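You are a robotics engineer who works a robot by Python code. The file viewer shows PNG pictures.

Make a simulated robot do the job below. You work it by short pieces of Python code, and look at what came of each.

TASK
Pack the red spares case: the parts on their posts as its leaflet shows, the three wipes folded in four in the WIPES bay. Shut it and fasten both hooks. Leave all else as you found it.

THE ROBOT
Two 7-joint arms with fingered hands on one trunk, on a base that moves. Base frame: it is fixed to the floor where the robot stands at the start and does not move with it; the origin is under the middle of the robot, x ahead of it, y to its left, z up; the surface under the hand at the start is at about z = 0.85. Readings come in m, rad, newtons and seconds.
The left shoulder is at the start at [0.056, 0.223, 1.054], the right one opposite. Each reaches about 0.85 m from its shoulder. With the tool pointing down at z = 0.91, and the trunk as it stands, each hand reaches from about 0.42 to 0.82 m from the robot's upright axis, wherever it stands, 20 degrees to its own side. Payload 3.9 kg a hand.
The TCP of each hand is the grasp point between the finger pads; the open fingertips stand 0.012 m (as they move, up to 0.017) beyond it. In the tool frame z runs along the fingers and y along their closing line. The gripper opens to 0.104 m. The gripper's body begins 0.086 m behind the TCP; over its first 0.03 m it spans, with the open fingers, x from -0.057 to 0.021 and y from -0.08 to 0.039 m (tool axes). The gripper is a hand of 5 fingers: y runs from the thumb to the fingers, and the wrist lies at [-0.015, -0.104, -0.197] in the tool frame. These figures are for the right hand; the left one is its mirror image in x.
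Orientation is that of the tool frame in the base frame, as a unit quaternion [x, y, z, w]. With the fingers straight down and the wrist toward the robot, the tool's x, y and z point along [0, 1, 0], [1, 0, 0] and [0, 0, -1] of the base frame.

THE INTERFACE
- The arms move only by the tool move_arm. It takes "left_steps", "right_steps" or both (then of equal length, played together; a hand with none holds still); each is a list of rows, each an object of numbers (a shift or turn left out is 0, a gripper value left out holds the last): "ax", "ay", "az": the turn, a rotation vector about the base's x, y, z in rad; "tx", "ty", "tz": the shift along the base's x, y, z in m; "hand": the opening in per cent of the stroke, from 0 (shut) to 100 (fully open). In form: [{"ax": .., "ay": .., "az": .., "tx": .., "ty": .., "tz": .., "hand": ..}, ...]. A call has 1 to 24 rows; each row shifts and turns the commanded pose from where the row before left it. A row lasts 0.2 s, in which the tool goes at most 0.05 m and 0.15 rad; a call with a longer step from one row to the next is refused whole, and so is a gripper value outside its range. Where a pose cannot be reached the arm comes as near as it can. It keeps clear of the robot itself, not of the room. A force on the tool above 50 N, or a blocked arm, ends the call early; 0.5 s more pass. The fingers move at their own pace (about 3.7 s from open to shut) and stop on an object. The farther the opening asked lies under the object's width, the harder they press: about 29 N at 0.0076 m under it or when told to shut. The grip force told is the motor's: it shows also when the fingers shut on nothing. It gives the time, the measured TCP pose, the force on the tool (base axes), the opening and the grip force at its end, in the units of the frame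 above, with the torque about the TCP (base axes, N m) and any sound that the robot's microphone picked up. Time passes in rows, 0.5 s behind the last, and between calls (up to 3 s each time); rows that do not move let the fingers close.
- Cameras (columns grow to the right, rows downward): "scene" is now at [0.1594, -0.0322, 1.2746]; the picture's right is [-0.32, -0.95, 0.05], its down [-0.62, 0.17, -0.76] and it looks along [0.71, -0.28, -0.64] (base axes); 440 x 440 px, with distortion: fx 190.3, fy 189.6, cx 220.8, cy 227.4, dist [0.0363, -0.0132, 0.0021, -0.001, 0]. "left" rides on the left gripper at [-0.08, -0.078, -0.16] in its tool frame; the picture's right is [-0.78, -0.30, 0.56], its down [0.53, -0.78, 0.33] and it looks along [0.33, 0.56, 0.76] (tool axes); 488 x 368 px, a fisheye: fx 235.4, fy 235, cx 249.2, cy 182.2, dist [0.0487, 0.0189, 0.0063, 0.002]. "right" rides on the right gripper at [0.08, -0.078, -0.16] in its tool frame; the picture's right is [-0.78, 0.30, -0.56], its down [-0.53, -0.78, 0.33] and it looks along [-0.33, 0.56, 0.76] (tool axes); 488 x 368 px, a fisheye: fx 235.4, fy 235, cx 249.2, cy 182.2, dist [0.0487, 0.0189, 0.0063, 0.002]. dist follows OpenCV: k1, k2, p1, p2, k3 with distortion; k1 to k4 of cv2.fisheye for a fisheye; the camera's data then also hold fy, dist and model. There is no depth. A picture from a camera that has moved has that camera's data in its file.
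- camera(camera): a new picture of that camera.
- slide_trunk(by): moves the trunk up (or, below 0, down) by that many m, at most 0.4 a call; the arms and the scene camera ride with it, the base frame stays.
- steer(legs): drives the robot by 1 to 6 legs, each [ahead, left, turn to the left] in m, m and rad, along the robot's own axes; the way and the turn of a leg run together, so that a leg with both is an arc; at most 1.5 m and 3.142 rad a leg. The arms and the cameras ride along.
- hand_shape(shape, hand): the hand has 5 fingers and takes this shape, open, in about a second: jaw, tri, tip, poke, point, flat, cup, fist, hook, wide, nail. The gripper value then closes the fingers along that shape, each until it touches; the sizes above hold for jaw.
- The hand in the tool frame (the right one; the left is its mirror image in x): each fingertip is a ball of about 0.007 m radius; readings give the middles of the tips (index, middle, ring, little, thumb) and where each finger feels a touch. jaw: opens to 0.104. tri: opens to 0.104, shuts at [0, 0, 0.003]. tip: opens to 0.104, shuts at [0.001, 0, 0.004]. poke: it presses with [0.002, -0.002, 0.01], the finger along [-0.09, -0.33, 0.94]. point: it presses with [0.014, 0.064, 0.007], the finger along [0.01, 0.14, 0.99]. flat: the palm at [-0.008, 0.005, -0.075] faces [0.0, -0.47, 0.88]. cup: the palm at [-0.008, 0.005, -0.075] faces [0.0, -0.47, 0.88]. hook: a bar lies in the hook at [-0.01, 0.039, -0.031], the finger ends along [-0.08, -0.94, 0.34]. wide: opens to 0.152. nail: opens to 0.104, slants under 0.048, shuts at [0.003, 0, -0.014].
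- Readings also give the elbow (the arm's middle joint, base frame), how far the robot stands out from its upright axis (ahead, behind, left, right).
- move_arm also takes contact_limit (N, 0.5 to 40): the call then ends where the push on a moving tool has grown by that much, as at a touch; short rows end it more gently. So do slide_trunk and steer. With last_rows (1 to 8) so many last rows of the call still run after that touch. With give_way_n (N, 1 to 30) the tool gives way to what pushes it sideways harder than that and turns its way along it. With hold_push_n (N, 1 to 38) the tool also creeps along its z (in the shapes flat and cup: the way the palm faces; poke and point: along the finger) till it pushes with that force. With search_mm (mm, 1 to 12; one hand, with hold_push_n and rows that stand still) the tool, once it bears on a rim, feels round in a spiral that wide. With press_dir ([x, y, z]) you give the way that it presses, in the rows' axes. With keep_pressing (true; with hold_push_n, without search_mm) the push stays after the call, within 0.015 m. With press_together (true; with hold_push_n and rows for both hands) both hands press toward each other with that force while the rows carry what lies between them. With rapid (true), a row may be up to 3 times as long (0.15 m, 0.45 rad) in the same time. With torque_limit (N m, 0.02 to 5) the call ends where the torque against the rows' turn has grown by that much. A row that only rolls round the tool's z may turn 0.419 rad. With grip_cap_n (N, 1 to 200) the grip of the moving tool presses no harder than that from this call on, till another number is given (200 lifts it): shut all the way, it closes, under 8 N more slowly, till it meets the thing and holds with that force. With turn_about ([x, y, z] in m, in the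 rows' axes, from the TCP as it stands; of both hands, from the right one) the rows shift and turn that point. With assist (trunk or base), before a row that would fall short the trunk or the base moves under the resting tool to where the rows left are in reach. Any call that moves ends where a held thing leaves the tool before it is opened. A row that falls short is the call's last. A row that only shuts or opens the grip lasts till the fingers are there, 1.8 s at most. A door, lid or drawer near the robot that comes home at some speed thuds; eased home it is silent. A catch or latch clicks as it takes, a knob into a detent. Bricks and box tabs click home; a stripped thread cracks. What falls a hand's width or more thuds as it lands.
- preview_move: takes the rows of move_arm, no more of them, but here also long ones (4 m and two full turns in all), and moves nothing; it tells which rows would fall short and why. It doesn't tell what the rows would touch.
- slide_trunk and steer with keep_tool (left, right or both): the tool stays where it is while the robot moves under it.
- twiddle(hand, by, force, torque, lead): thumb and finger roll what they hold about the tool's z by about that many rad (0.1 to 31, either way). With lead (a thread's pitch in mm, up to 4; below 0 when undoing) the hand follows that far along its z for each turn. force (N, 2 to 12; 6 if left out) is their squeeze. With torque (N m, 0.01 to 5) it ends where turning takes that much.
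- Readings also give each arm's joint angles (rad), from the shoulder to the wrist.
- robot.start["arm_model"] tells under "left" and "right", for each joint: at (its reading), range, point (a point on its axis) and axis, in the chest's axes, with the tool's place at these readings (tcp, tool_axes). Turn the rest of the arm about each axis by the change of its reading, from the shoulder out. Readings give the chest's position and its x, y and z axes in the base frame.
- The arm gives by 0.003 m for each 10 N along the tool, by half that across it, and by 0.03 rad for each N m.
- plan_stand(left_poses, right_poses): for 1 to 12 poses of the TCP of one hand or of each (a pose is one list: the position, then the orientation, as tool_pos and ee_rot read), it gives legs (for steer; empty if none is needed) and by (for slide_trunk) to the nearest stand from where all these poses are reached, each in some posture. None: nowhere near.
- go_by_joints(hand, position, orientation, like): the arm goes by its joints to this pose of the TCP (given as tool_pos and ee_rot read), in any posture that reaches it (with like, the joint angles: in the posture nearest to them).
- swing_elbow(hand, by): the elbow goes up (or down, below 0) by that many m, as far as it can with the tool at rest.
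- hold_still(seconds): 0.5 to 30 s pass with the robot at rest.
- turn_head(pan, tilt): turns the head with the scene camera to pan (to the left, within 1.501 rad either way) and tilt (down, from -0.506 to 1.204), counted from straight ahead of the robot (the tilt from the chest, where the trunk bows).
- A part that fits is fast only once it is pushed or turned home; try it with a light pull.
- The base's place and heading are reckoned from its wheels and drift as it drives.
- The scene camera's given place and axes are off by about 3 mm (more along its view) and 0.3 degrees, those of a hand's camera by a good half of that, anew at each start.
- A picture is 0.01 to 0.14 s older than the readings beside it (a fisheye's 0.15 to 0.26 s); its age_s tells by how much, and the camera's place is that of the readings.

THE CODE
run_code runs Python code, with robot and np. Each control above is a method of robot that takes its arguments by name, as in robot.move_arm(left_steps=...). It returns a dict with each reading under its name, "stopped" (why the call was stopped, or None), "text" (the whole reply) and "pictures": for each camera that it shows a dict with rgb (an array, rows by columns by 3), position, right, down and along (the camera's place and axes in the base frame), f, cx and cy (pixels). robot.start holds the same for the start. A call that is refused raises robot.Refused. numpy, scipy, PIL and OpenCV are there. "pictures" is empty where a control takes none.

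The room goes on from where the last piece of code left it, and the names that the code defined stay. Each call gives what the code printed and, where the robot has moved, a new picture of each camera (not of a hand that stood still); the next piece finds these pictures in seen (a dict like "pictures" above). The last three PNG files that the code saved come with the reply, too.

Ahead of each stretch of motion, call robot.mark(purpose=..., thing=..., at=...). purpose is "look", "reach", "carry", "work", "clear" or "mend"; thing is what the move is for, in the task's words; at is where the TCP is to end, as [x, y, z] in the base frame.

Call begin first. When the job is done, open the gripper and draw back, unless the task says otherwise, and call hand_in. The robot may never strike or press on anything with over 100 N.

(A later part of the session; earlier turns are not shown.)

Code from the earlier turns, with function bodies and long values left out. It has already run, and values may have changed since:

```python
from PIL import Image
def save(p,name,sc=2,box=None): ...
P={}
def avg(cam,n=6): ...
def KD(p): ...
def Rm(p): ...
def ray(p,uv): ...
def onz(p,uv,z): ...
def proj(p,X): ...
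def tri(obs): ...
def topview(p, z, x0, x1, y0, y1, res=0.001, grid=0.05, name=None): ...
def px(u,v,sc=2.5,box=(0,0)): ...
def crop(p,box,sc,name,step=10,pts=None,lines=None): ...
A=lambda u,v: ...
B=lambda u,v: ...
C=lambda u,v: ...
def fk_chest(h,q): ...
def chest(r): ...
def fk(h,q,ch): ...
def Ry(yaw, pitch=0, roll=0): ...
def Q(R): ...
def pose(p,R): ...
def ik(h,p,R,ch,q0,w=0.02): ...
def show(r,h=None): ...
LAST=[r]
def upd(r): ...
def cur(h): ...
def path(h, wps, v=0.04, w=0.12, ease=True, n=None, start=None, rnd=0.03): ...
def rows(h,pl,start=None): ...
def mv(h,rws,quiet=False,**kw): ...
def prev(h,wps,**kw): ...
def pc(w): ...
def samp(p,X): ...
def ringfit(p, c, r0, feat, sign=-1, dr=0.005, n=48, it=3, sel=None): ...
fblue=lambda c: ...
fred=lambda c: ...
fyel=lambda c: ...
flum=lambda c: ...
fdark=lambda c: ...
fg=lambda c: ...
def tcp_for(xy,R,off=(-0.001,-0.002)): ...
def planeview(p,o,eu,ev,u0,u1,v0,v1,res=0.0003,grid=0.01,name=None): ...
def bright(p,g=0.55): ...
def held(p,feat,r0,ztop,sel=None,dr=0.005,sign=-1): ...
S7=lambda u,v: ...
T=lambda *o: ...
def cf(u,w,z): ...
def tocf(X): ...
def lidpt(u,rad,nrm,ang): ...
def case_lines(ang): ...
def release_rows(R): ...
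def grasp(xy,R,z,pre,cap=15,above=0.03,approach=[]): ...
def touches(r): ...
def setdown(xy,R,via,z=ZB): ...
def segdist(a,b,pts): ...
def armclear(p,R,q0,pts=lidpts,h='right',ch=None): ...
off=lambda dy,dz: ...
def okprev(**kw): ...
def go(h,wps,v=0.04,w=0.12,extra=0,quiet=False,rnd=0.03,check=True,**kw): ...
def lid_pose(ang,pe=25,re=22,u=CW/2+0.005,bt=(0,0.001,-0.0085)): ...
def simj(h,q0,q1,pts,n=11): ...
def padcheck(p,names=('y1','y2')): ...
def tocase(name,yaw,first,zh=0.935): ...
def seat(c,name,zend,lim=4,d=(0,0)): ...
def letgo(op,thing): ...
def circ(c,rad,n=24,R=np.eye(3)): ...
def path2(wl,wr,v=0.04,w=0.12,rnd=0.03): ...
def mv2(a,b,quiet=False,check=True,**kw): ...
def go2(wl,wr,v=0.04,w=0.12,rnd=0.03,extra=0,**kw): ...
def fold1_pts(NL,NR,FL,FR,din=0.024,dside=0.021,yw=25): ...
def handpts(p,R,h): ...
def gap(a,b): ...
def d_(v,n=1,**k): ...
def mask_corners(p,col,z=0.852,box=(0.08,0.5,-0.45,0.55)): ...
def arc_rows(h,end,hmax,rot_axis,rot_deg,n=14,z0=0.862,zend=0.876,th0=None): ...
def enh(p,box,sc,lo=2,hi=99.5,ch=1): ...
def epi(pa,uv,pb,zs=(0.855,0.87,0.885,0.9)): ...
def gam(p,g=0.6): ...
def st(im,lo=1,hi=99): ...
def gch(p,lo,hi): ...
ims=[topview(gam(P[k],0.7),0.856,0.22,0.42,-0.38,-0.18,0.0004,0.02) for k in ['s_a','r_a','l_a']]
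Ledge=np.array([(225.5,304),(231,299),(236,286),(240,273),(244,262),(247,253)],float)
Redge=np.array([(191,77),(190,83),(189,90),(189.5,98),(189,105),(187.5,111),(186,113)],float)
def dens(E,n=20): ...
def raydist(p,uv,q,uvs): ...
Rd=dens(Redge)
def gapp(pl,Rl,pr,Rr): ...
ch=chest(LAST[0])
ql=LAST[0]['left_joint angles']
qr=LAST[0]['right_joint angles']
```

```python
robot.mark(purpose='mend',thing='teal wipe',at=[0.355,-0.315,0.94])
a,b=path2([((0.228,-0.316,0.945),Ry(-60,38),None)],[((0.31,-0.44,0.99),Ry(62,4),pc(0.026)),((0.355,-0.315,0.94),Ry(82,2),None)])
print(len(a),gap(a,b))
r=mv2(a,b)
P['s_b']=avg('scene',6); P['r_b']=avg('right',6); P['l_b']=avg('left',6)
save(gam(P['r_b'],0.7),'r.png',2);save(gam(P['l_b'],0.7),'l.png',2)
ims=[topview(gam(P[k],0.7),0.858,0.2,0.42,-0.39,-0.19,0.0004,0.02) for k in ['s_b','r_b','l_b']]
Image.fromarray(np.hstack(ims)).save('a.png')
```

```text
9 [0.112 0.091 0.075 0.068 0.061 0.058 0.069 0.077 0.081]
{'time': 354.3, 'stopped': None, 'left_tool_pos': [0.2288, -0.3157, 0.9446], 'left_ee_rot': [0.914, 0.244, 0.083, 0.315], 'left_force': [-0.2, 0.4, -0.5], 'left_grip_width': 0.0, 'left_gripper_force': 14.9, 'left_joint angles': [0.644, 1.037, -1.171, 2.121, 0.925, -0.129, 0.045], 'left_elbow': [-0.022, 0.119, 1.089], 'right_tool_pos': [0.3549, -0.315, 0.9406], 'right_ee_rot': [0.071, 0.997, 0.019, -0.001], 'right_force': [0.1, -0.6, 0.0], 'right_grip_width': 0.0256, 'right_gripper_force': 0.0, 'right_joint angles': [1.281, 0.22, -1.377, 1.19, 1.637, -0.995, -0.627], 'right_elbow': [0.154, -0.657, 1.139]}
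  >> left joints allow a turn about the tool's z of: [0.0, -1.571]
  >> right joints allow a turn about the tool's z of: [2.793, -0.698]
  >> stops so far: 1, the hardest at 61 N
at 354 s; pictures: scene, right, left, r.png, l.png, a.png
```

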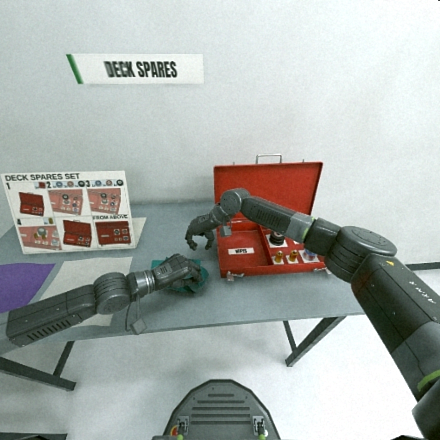

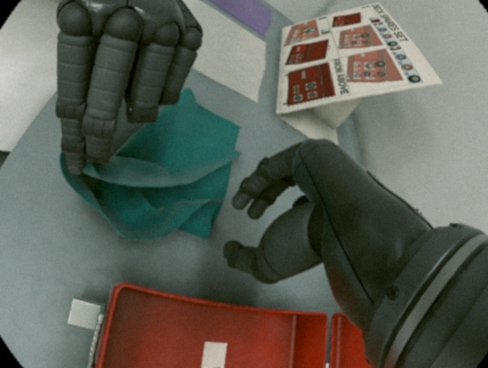

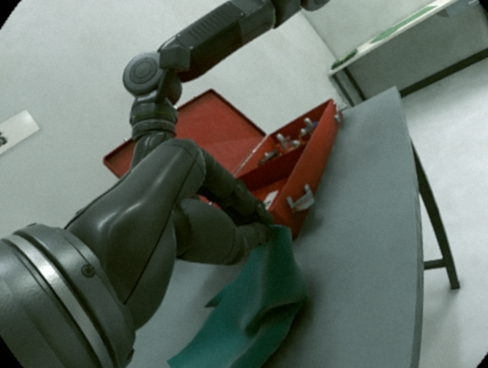

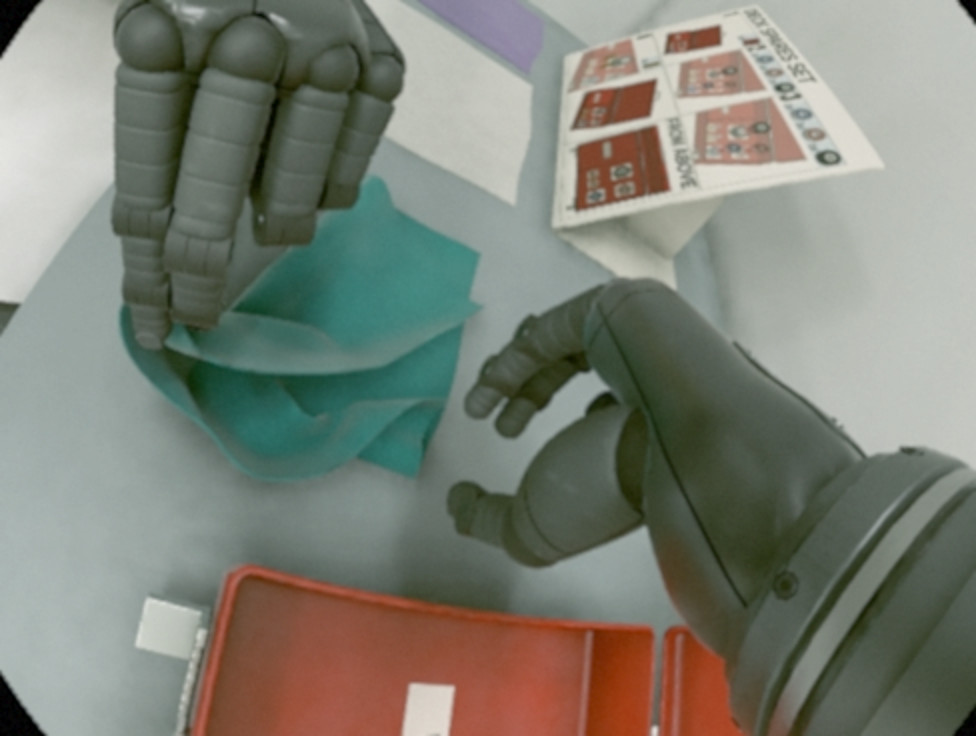

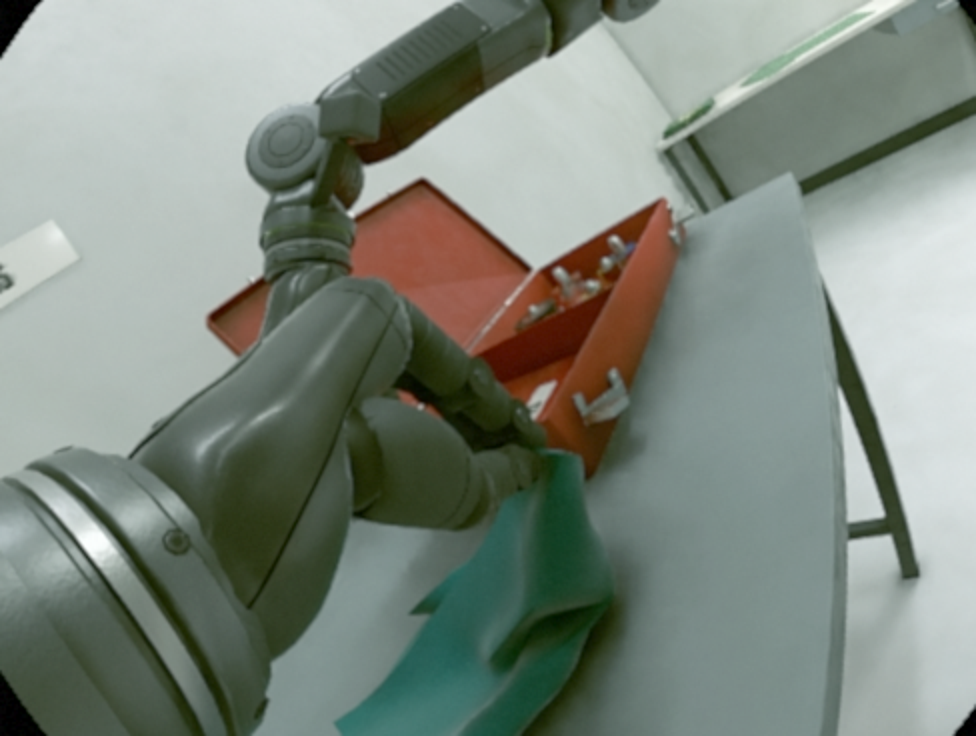

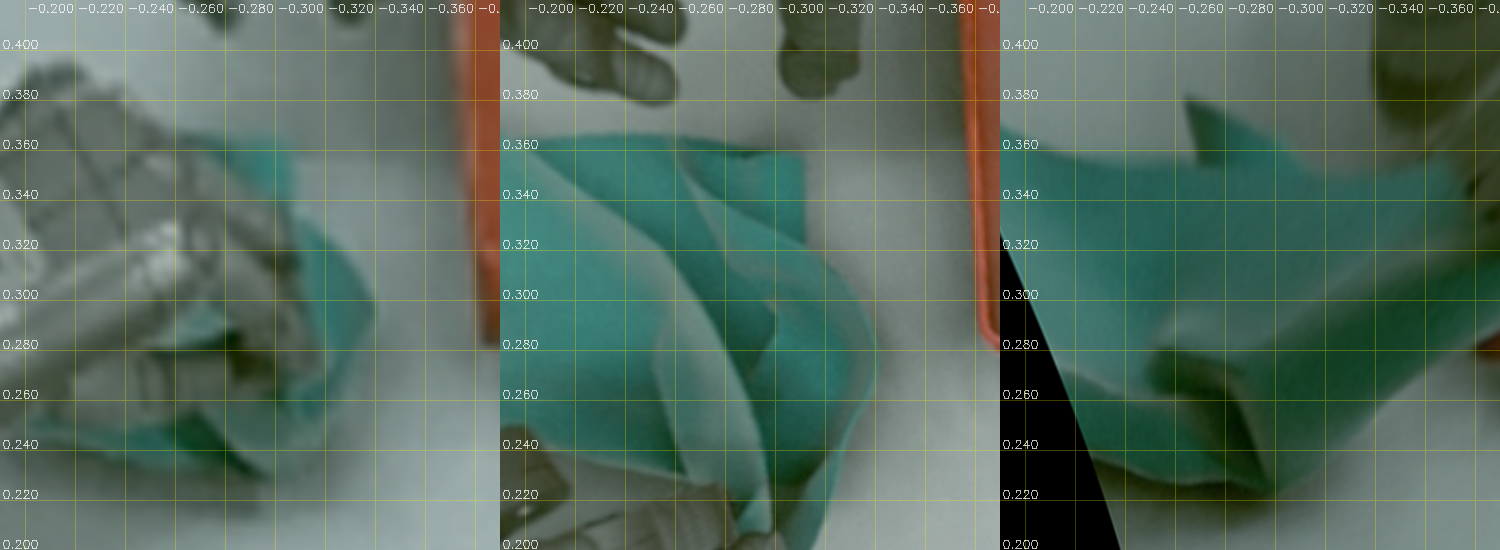

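```python
P['r_b']=avg('right',14)
crop(gch(P['r_b'],35,115),(120,140,250,250),8,'r.png',step=10)
crop(gam(P['l_b'],0.7),(160,215,320,368),6,'l.png',step=10)
```

```text
at 354 s; pictures: r.png, l.png
```

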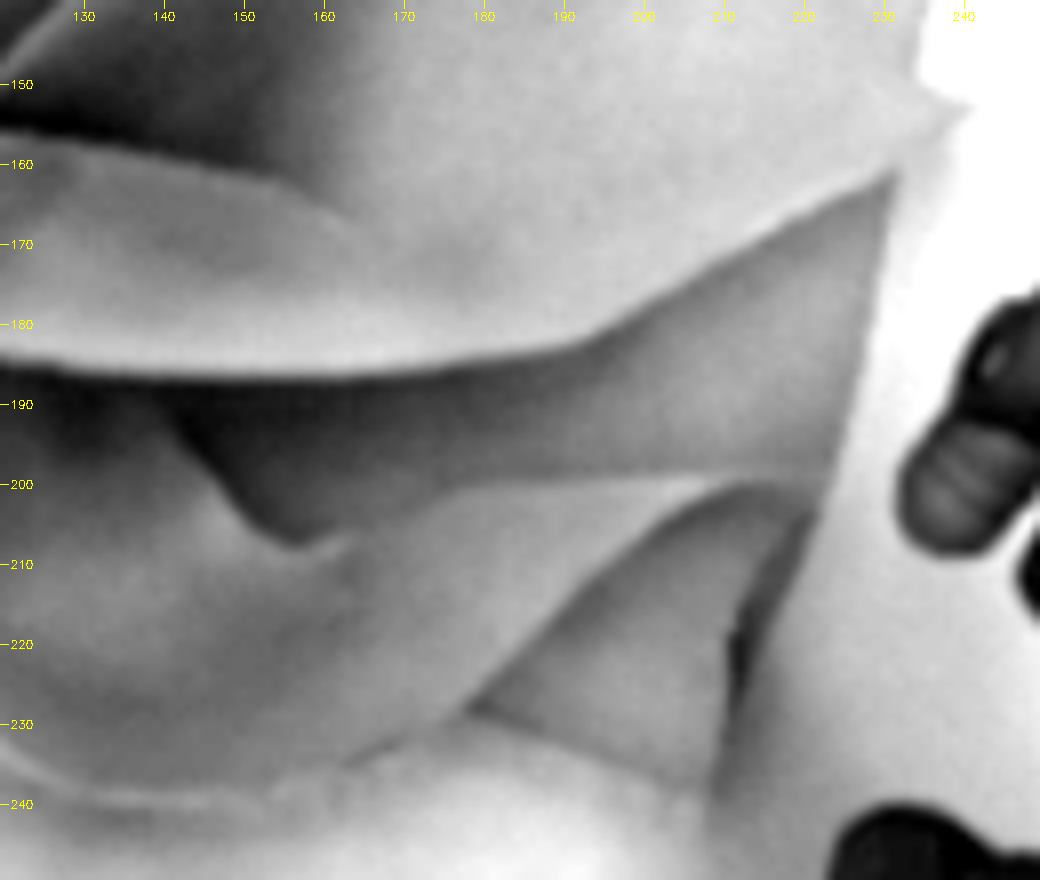

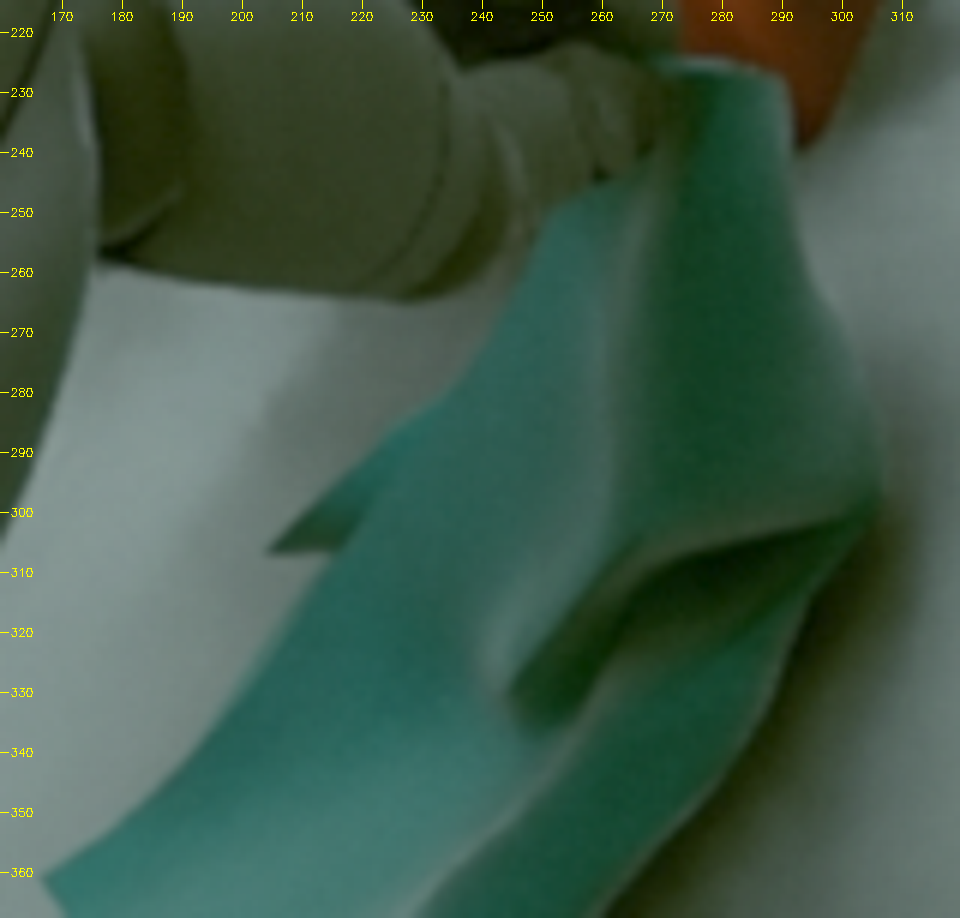

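```python
print(tri([(P['r_b'],(222,199)),(P['l_b'],(204,307))]))
print(tri([(P['r_b'],(241,153)),(P['l_b'],(167,361))]))
for uv,z in [((209,239),0.858),((178,228),0.86),((240,127),0.852),((241,153),0.87),((188,88),0.86),((205,204),0.875),((178,228),0.88)]:
    print(uv,z,onz(P['r_b'],uv,z).round(4))
for uv in [(123,283),(200,299),(262,310),(326,313)]:
    print(uv,onz(P['r_b'],uv,0.91).round(4))
ims=[topview(gam(P[k],0.7),0.855,0.15,0.45,-0.42,-0.02,0.0006,0.02) for k in ['s_b','r_b']]
Image.fromarray(np.hstack(ims)).save('a.png')
```

```text
(array([ 0.3609, -0.2611,  0.8677]), [array([ 0.7, -0.6]), array([ 0.8, -0.2])])
(array([ 0.3747, -0.1769,  0.8597]), [array([ 0.4, -0.4]), array([ 0.6, -0.1])])
(209, 239) 0.858 [ 0.3605 -0.3106  0.858 ]
(178, 228) 0.86 [ 0.3223 -0.3123  0.86  ]
(240, 127) 0.852 [ 0.3655 -0.1246  0.852 ]
(241, 153) 0.87 [ 0.3695 -0.1869  0.87  ]
(188, 88) 0.86 [ 0.2665 -0.1171  0.86  ]
(205, 204) 0.875 [ 0.3392 -0.2806  0.875 ]
(178, 228) 0.88 [ 0.3175 -0.3186  0.88  ]
(123, 283) [ 0.2821 -0.384   0.91  ]
(200, 299) [ 0.3444 -0.3793  0.91  ]
(262, 310) [ 0.4082 -0.3775  0.91  ]
(326, 313) [ 0.5039 -0.3706  0.91  ]
at 354 s; pictures: a.png
```

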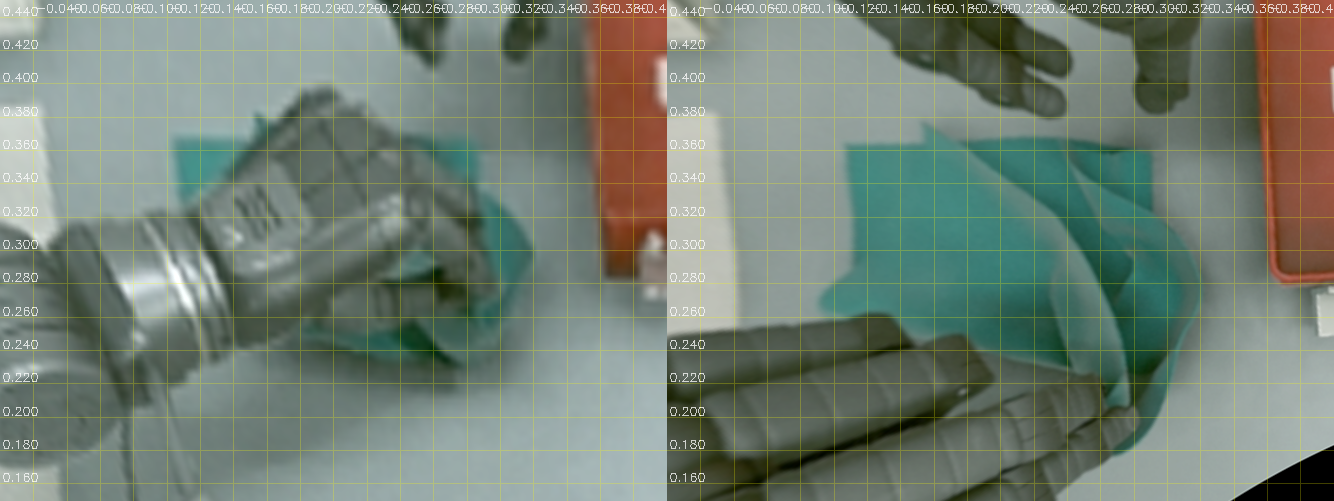

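```python
robot.mark(purpose='mend',thing='teal wipe',at=[0.351,-0.274,0.867])
Rr_=Ry(82,1.3)
r=go('right',[((0.351,-0.273,0.905),Rr_,None),((0.351,-0.273,0.8675),Rr_,None)],v=0.025,rnd=0.02,quiet=True)
r=mv('right',[{'hand':0}]*2,grip_cap_n=14)
print(r['right_fingertips'])
P['r_c']=avg('right',8)
crop(gam(P['r_c'],0.7),(130,130,330,310),5,'r.png',step=20)
```

```text
{'time': 358.5, 'stopped': None, 'right_tool_pos': [0.3507, -0.2731, 0.8674], 'right_ee_rot': [0.071, 0.997, 0.012, 0.002], 'right_force': [0.0, -0.8, 0.4], 'right_grip_width': 0.0, 'right_gripper_force': 14.2, 'right_joint angles': [1.182, 0.07, -1.428, 1.0, 1.588, -0.89, -0.698], 'right_elbow': [0.148, -0.608, 1.107]}
  >> right joints allow a turn about the tool's z of: [1.047, -0.524]
  >> stops so far: 1, the hardest at 61 N
[[0.009, -0.0029, 0.0034], [-0.0128, 0.0002, 0.0038], [-0.0251, -0.0066, -0.0616], [-0.0362, -0.0076, -0.0674], [-0.0044, -0.0079, 0.0028]]
at 359 s; pictures: scene, right, r.png
```

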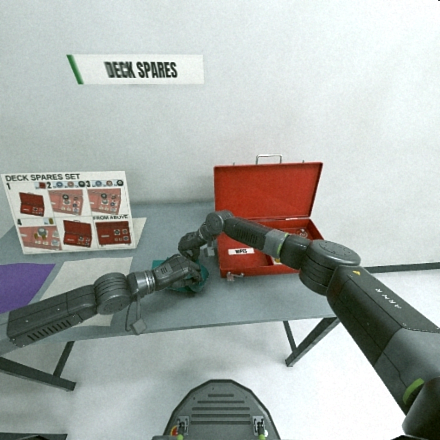

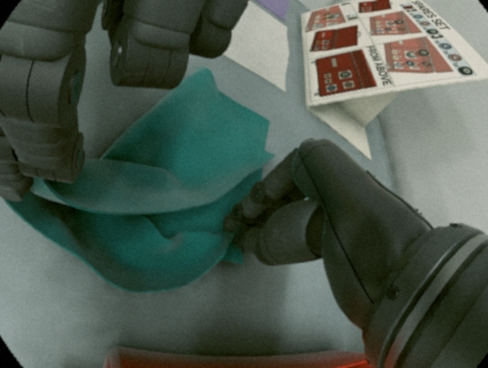

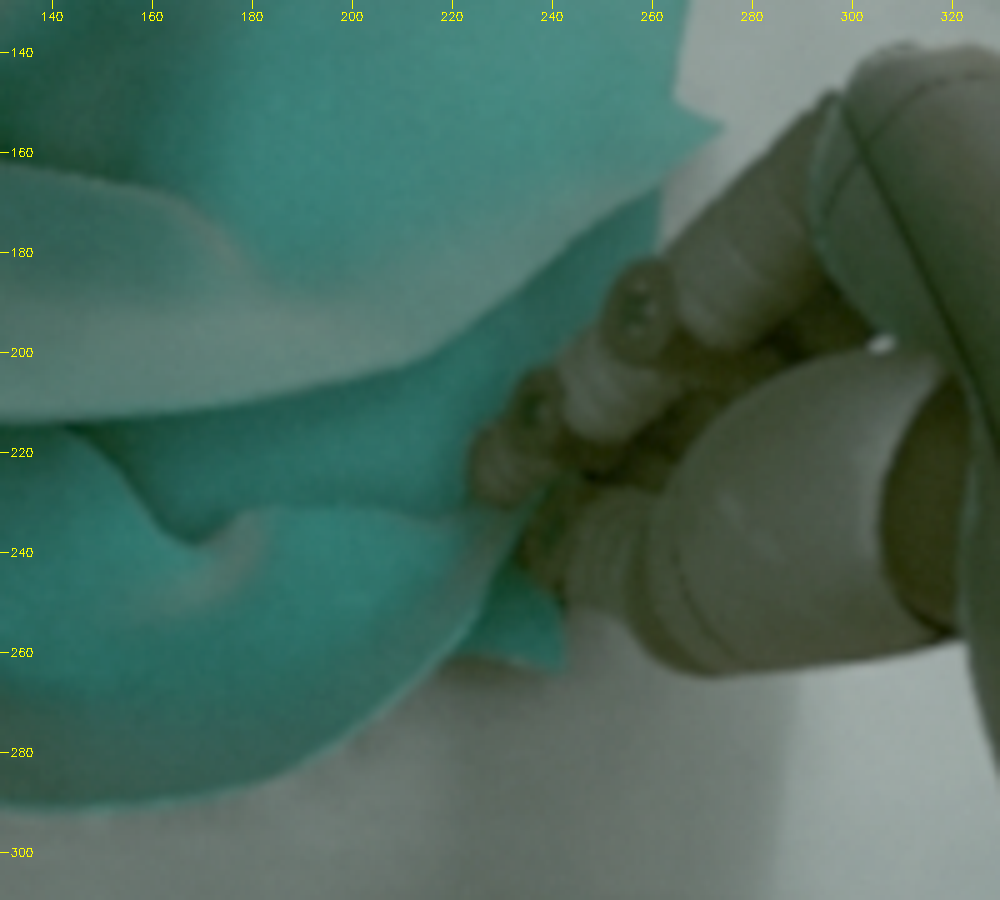

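```python
wl=[((0.225,-0.27,0.99),Ry(-62,36),None),((0.26,-0.16,1.05),Ry(-45,30),None),((0.36,-0.10,1.105),Ry(-13,25),None)]
wr=[((0.365,-0.295,0.94),Ry(75,5),None),((0.37,-0.305,1.03),Ry(50,15),None),((0.365,-0.295,1.105),Ry(15,25),None)]
a,b=path2(wl,wr,v=0.03,w=0.10)
def dists(a,b):
    pl=cur('left')[0].copy();pr=cur('right')[0].copy();o=[]
    for ra,rb in zip(a,b):
        pl+=[ra.get(k,0) for k in ('tx','ty','tz')];pr+=[rb.get(k,0) for k in ('tx','ty','tz')];o.append(np.linalg.norm(pl-pr))
    return np.round(o,3)
print(len(a),gap(a,b),dists(a,b));print(robot.preview_move(left_steps=a,right_steps=b)['text'])
```

```text
16 [0.016 0.037 0.059 0.075 0.091 0.102 0.114 0.122 0.125 0.124 0.125 0.118 0.094 0.071 0.055 0.048] [0.148 0.147 0.148 0.149 0.152 0.157 0.167 0.175 0.179 0.179 0.179 0.18  0.184 0.188 0.193 0.195]
every row is in reach
left fingertips at the last pose, as now bent (base frame): [[0.361, -0.109, 1.102], [0.359, -0.091, 1.101], [0.334, -0.069, 1.163], [0.334, -0.057, 1.167], [0.355, -0.1, 1.1]]
right fingertips at the last pose, as now bent (base frame): [[0.362, -0.286, 1.101], [0.371, -0.307, 1.102], [0.341, -0.327, 1.16], [0.341, -0.339, 1.164], [0.361, -0.3, 1.099]]
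at 359 s; pictures: scene
```

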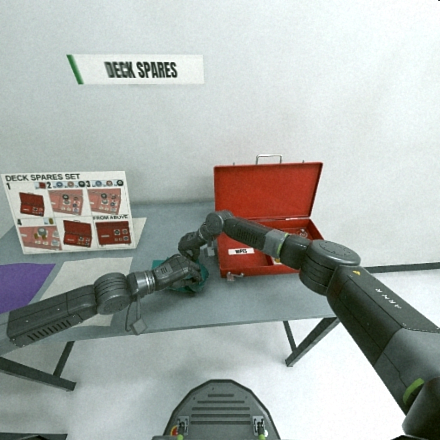

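```python
robot.mark(purpose='mend',thing='teal wipe',at=[0.365,-0.295,1.105])
r=mv2(a,b)
P['s_d']=avg('scene',6);P['r_d']=avg('right',4);P['l_d']=avg('left',4)
crop(gam(P['s_d'],0.8),(90,140,270,320),5,'s.png',step=20)
save(gam(P['r_d'],0.7),'r.png',2);save(gam(P['l_d'],0.7),'l.png',2)
```

```text
{'time': 362.6, 'stopped': None, 'left_tool_pos': [0.3598, -0.1, 1.1049], 'left_ee_rot': [0.763, 0.609, 0.135, 0.168], 'left_force': [-0.2, 0.3, -0.3], 'left_grip_width': 0.0, 'left_gripper_force': 15.4, 'left_joint angles': [1.965, 1.297, -1.977, 2.105, 0.766, -0.691, 1.047], 'left_elbow': [-0.034, 0.157, 1.264], 'right_tool_pos': [0.3656, -0.2949, 1.1054], 'right_ee_rot': [0.593, 0.776, 0.17, 0.132], 'right_force': [0.2, -0.6, -0.3], 'right_grip_width': 0.0, 'right_gripper_force': 13.7, 'right_joint angles': [1.393, 0.201, -1.339, 1.791, 0.412, -1.414, 1.218], 'right_elbow': [0.163, -0.652, 1.176]}
  >> left joints allow a turn about the tool's z of: [0.175, -2.269]
  >> right joints allow a turn about the tool's z of: [2.094, -3.665]
  >> stops so far: 1, the hardest at 61 N
at 364 s; pictures: scene, right, left, s.png, r.png, l.png
```

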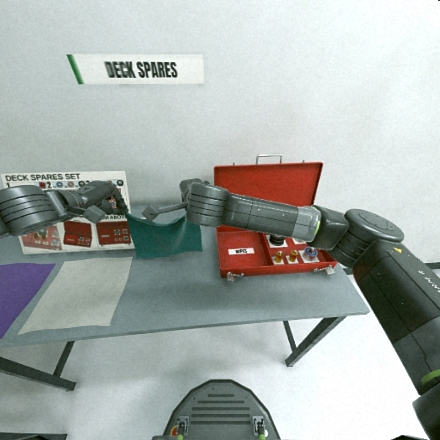

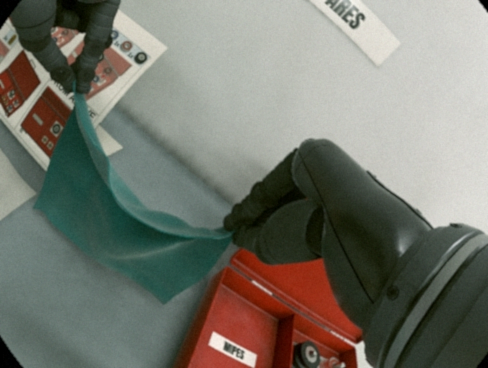

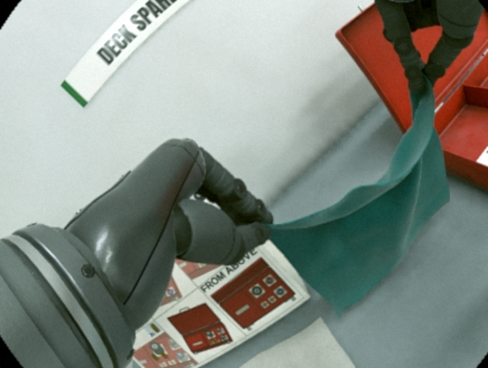

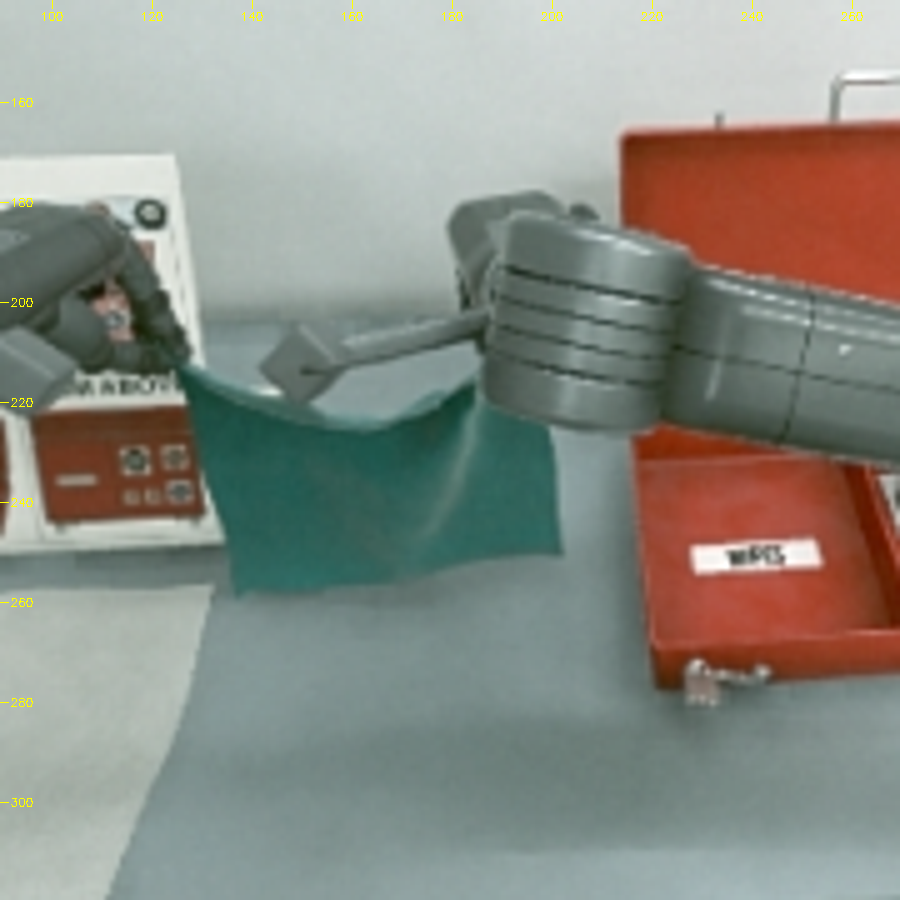

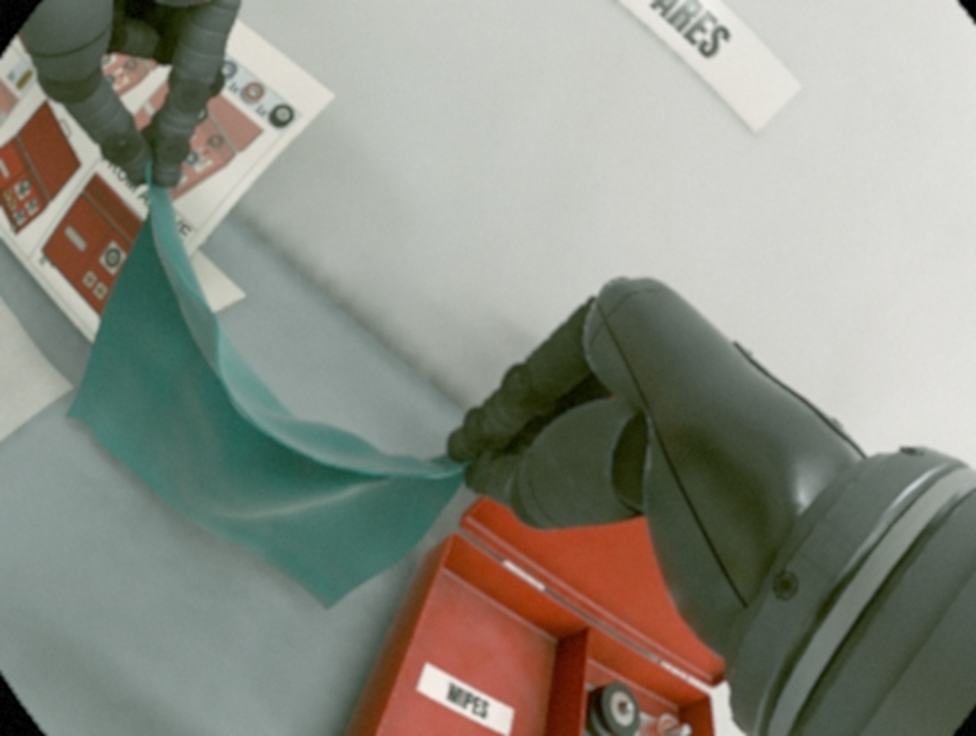

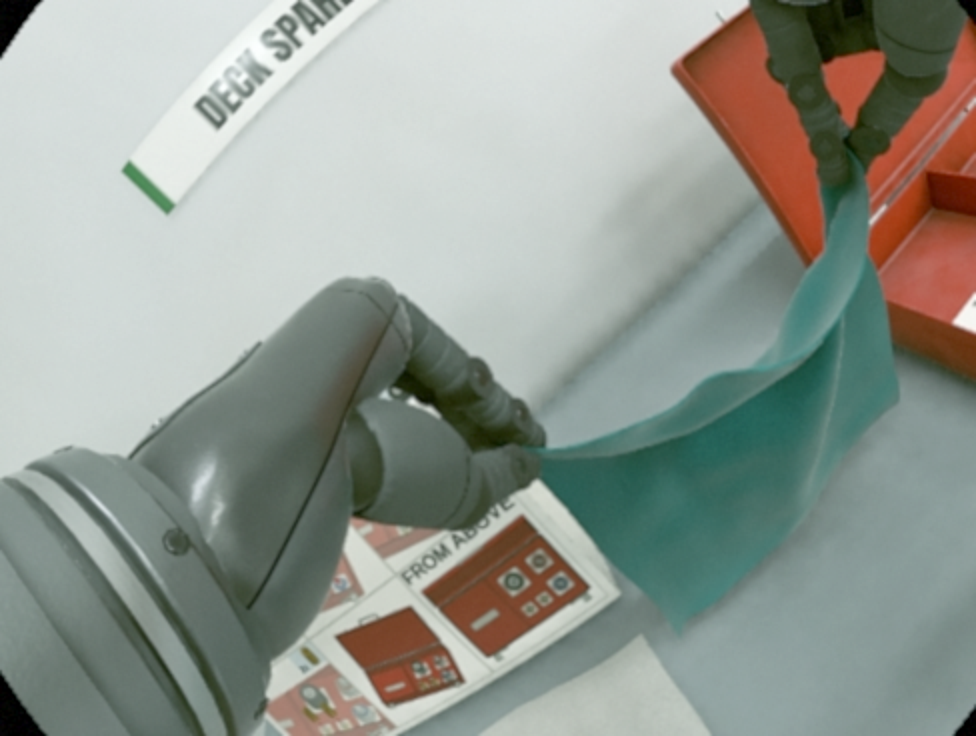

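```python
print(tri([(P['r_d'],(34,207)),(P['l_d'],(340,317)),(P['s_d'],(136.5,259))]))
print(tri([(P['r_d'],(164,304)),(P['l_d'],(449.5,200)),(P['s_d'],(202,250.5))]))
Re=np.array([(78,88),(90,120),(103,155),(112,168),(122,183),(140,200),(155,210),(175,216),(190,227),(210,230),(226,229)],float)
Le=dens(np.array([(272,223),(290,221),(310,214),(330,205),(345,196),(355,186),(375,182),(390,165),(400,140),(412,115),(412,95),(420,80)],float))
pts=[]
for uv in Re:
    e=raydist(P['r_d'],uv,P['l_d'],Le);i=e.argmin();X=tri([(P['r_d'],uv),(P['l_d'],Le[i])])[0];print(uv,X.round(3),e[i].round(4))
crop(gam(P['r_d'],0.7),(50,60,260,260),4.5,'r.png',step=20)
```

```text
(array([ 0.3526, -0.0782,  0.8823]), [array([-0.4,  0.1]), array([-0.2, -0.2]), array([0.1, 0. ])])
(array([ 0.3808, -0.3138,  0.8861]), [array([-0. ,  0.1]), array([-0.4, -1. ]), array([-0.2,  0.4])])
[78. 88.] [ 0.263 -0.201  1.175] 0.0
[ 90. 120.] [ 0.36 -0.13  1.08] 0.0
[103. 155.] [ 0.294 -0.201  1.13 ] 0.0
[112. 168.] [ 0.332 -0.188  1.086] 0.0
[122. 183.] [ 0.325 -0.204  1.09 ] 0.0
[140. 200.] [ 0.364 -0.211  1.047] 0.0
[155. 210.] [ 0.412 -0.221  0.999] 0.0001
[175. 216.] [ 0.678 -0.232  0.745] 0.0001
[190. 227.] [ 0.387 -0.265  1.042] 0.0001
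[210. 230.] [ 0.369 -0.278  1.074] 0.0001
[226. 229.] [-0.057 -0.195  1.44 ] 0.0002
at 364 s; pictures: r.png
```

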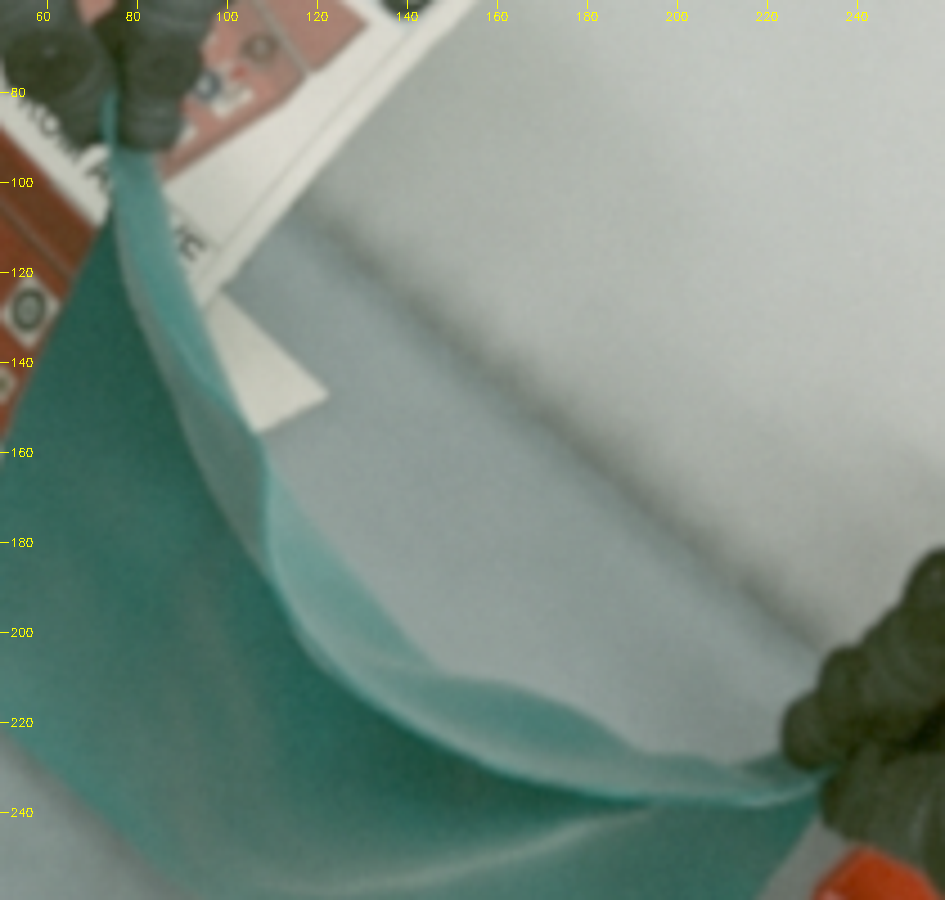

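```python
robot.mark(purpose='mend',thing='teal wipe',at=[0.205,-0.31,0.95])
prof=[(0.352,1.078,22),(0.30,1.035,18),(0.245,0.99,14),(0.20,0.95,10)]
wl=[((x-0.006,-0.091-0.04*(0.363-x),z),Ry(-10,p),None) for x,z,p in prof]
wr=[((x+0.006,-0.301-0.04*(0.363-x),z),Ry(15,p),None) for x,z,p in prof]
a,b=path2(wl,wr,v=0.024,w=0.10)
print(len(a),gap(a,b),dists(a,b))
r=mv2(a,b)
P['s_e']=avg('scene',6);P['r_e']=avg('right',4);P['l_e']=avg('left',4)
ims=[topview(gam(P[k],0.7),0.852,0.12,0.45,-0.40,0.0,0.0008,0.05) for k in ['s_e','r_e','l_e']]
Image.fromarray(np.hstack(ims)).save('a.png')
```

```text
12 [0.049 0.048 0.05  0.05  0.048 0.047 0.046 0.045 0.043 0.042 0.04  0.04 ] [0.2   0.207 0.21  0.21  0.21  0.21  0.21  0.21  0.21  0.21  0.21  0.21 ]
{'time': 367.4, 'stopped': None, 'left_tool_pos': [0.1941, -0.0983, 0.9503], 'left_ee_rot': [0.763, 0.641, 0.055, 0.069], 'left_force': [-0.2, 0.1, -0.1], 'left_grip_width': 0.0, 'left_gripper_force': 15.1, 'left_joint angles': [1.642, 1.525, -2.121, 2.468, 0.353, -0.848, 1.288], 'left_elbow': [-0.103, 0.175, 1.224], 'right_tool_pos': [0.206, -0.3073, 0.9497], 'right_ee_rot': [0.607, 0.79, 0.069, 0.051], 'right_force': [0.1, -0.7, 0.0], 'right_grip_width': 0.0, 'right_gripper_force': 14.4, 'right_joint angles': [1.122, 0.216, -1.55, 2.098, 0.321, -1.662, 1.454], 'right_elbow': [0.134, -0.655, 1.09]}
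  >> left joints allow a turn about the tool's z of: [0.349, -0.175]
  >> right joints allow a turn about the tool's z of: [1.396, -4.363]
  >> stops so far: 1, the hardest at 61 N
at 367 s; pictures: scene, right, left, a.png
```

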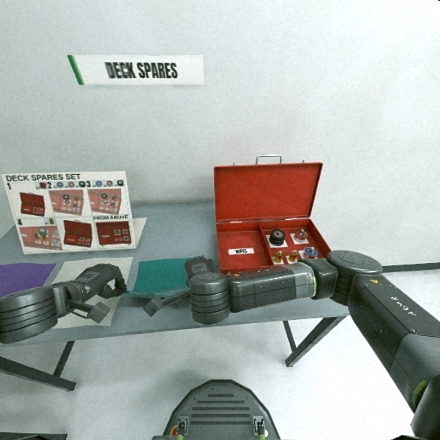

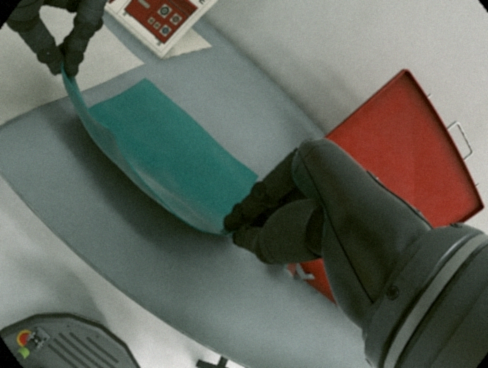

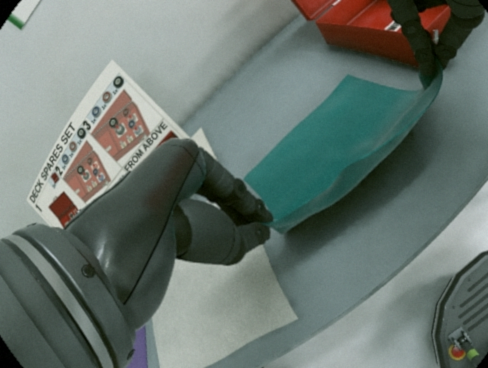

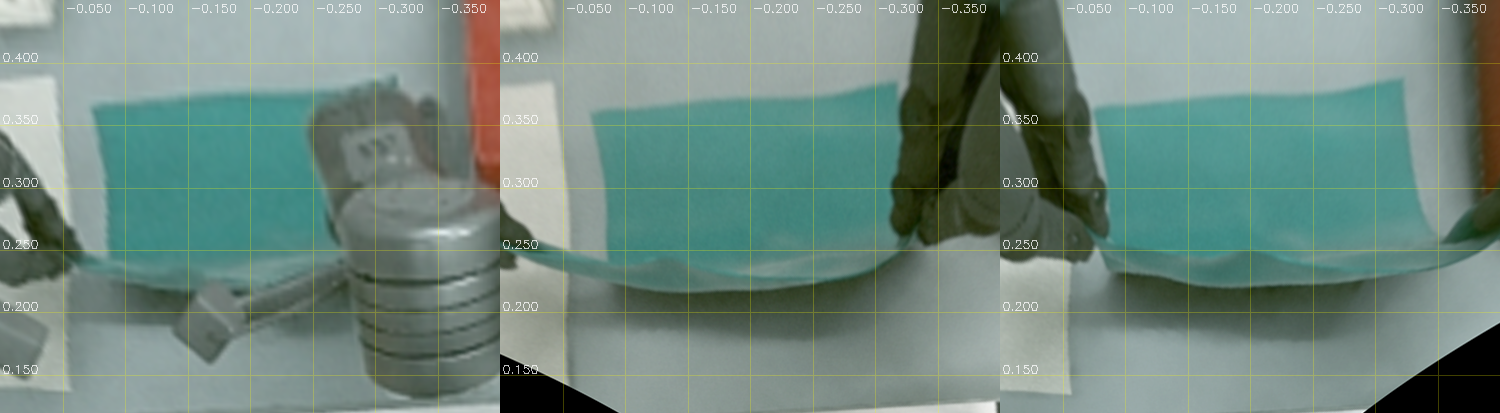

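```python
robot.mark(purpose='work',thing='teal wipe',at=[0.356,-0.302,0.877])
eL=np.array([0.3366,-0.091]);eR=np.array([0.3564,-0.302])
pl0=cur('left')[0];pr0=cur('right')[0]
prof=[(0.33,0.94,0),(0.62,0.92,-12),(0.88,0.892,-22),(1.0,0.877,-26)]
wl=[(np.r_[pl0[:2]+(eL-pl0[:2])*s,z],Ry(-10,p),None) for s,z,p in prof]
wr=[(np.r_[pr0[:2]+(eR-pr0[:2])*s,z],Ry(15,p),None) for s,z,p in prof]
a,b=path2(wl,wr,v=0.022,w=0.10,rnd=0.02)
print(len(a),gap(a,b),dists(a,b))
r=mv2(a,b)
P['s_f']=avg('scene',4);P['r_f']=avg('right',4);P['l_f']=avg('left',4)
ims=[topview(gam(P[k],0.7),0.855,0.12,0.45,-0.40,0.0,0.0008,0.05) for k in ['s_f','r_f','l_f']]
Image.fromarray(np.hstack(ims)).save('a.png')
save(gam(P['r_f'],0.7),'r.png',2);save(gam(P['l_f'],0.7),'l.png',2)
```

```text
10 [ 0.037  0.033  0.028  0.022  0.016  0.01   0.005  0.    -0.003 -0.004] [0.209 0.21  0.21  0.21  0.211 0.211 0.211 0.212 0.212 0.212]
{'time': 370.7, 'stopped': None, 'left_tool_pos': [0.336, -0.09, 0.8763], 'left_ee_rot': [0.747, 0.626, -0.143, -0.174], 'left_force': [0.0, -0.7, -0.3], 'left_grip_width': 0.0, 'left_gripper_force': 15.2, 'left_joint angles': [1.639, 0.817, -2.086, 1.464, 1.555, -0.939, 0.524], 'left_elbow': [0.099, 0.07, 1.235], 'right_tool_pos': [0.3564, -0.3024, 0.8761], 'right_ee_rot': [0.592, 0.774, -0.179, -0.137], 'right_force': [0.0, -0.1, 0.2], 'right_grip_width': 0.0, 'right_gripper_force': 14.5, 'right_joint angles': [1.272, -0.11, -1.454, 0.843, 1.121, -1.325, 0.679], 'right_elbow': [0.155, -0.549, 1.135]}
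  >> left joints allow a turn about the tool's z of: [1.396, -2.269]
  >> right joints allow a turn about the tool's z of: [0.698, -0.873]
  >> stops so far: 1, the hardest at 61 N
at 371 s; pictures: scene, right, left, a.png, r.png, l.png
```

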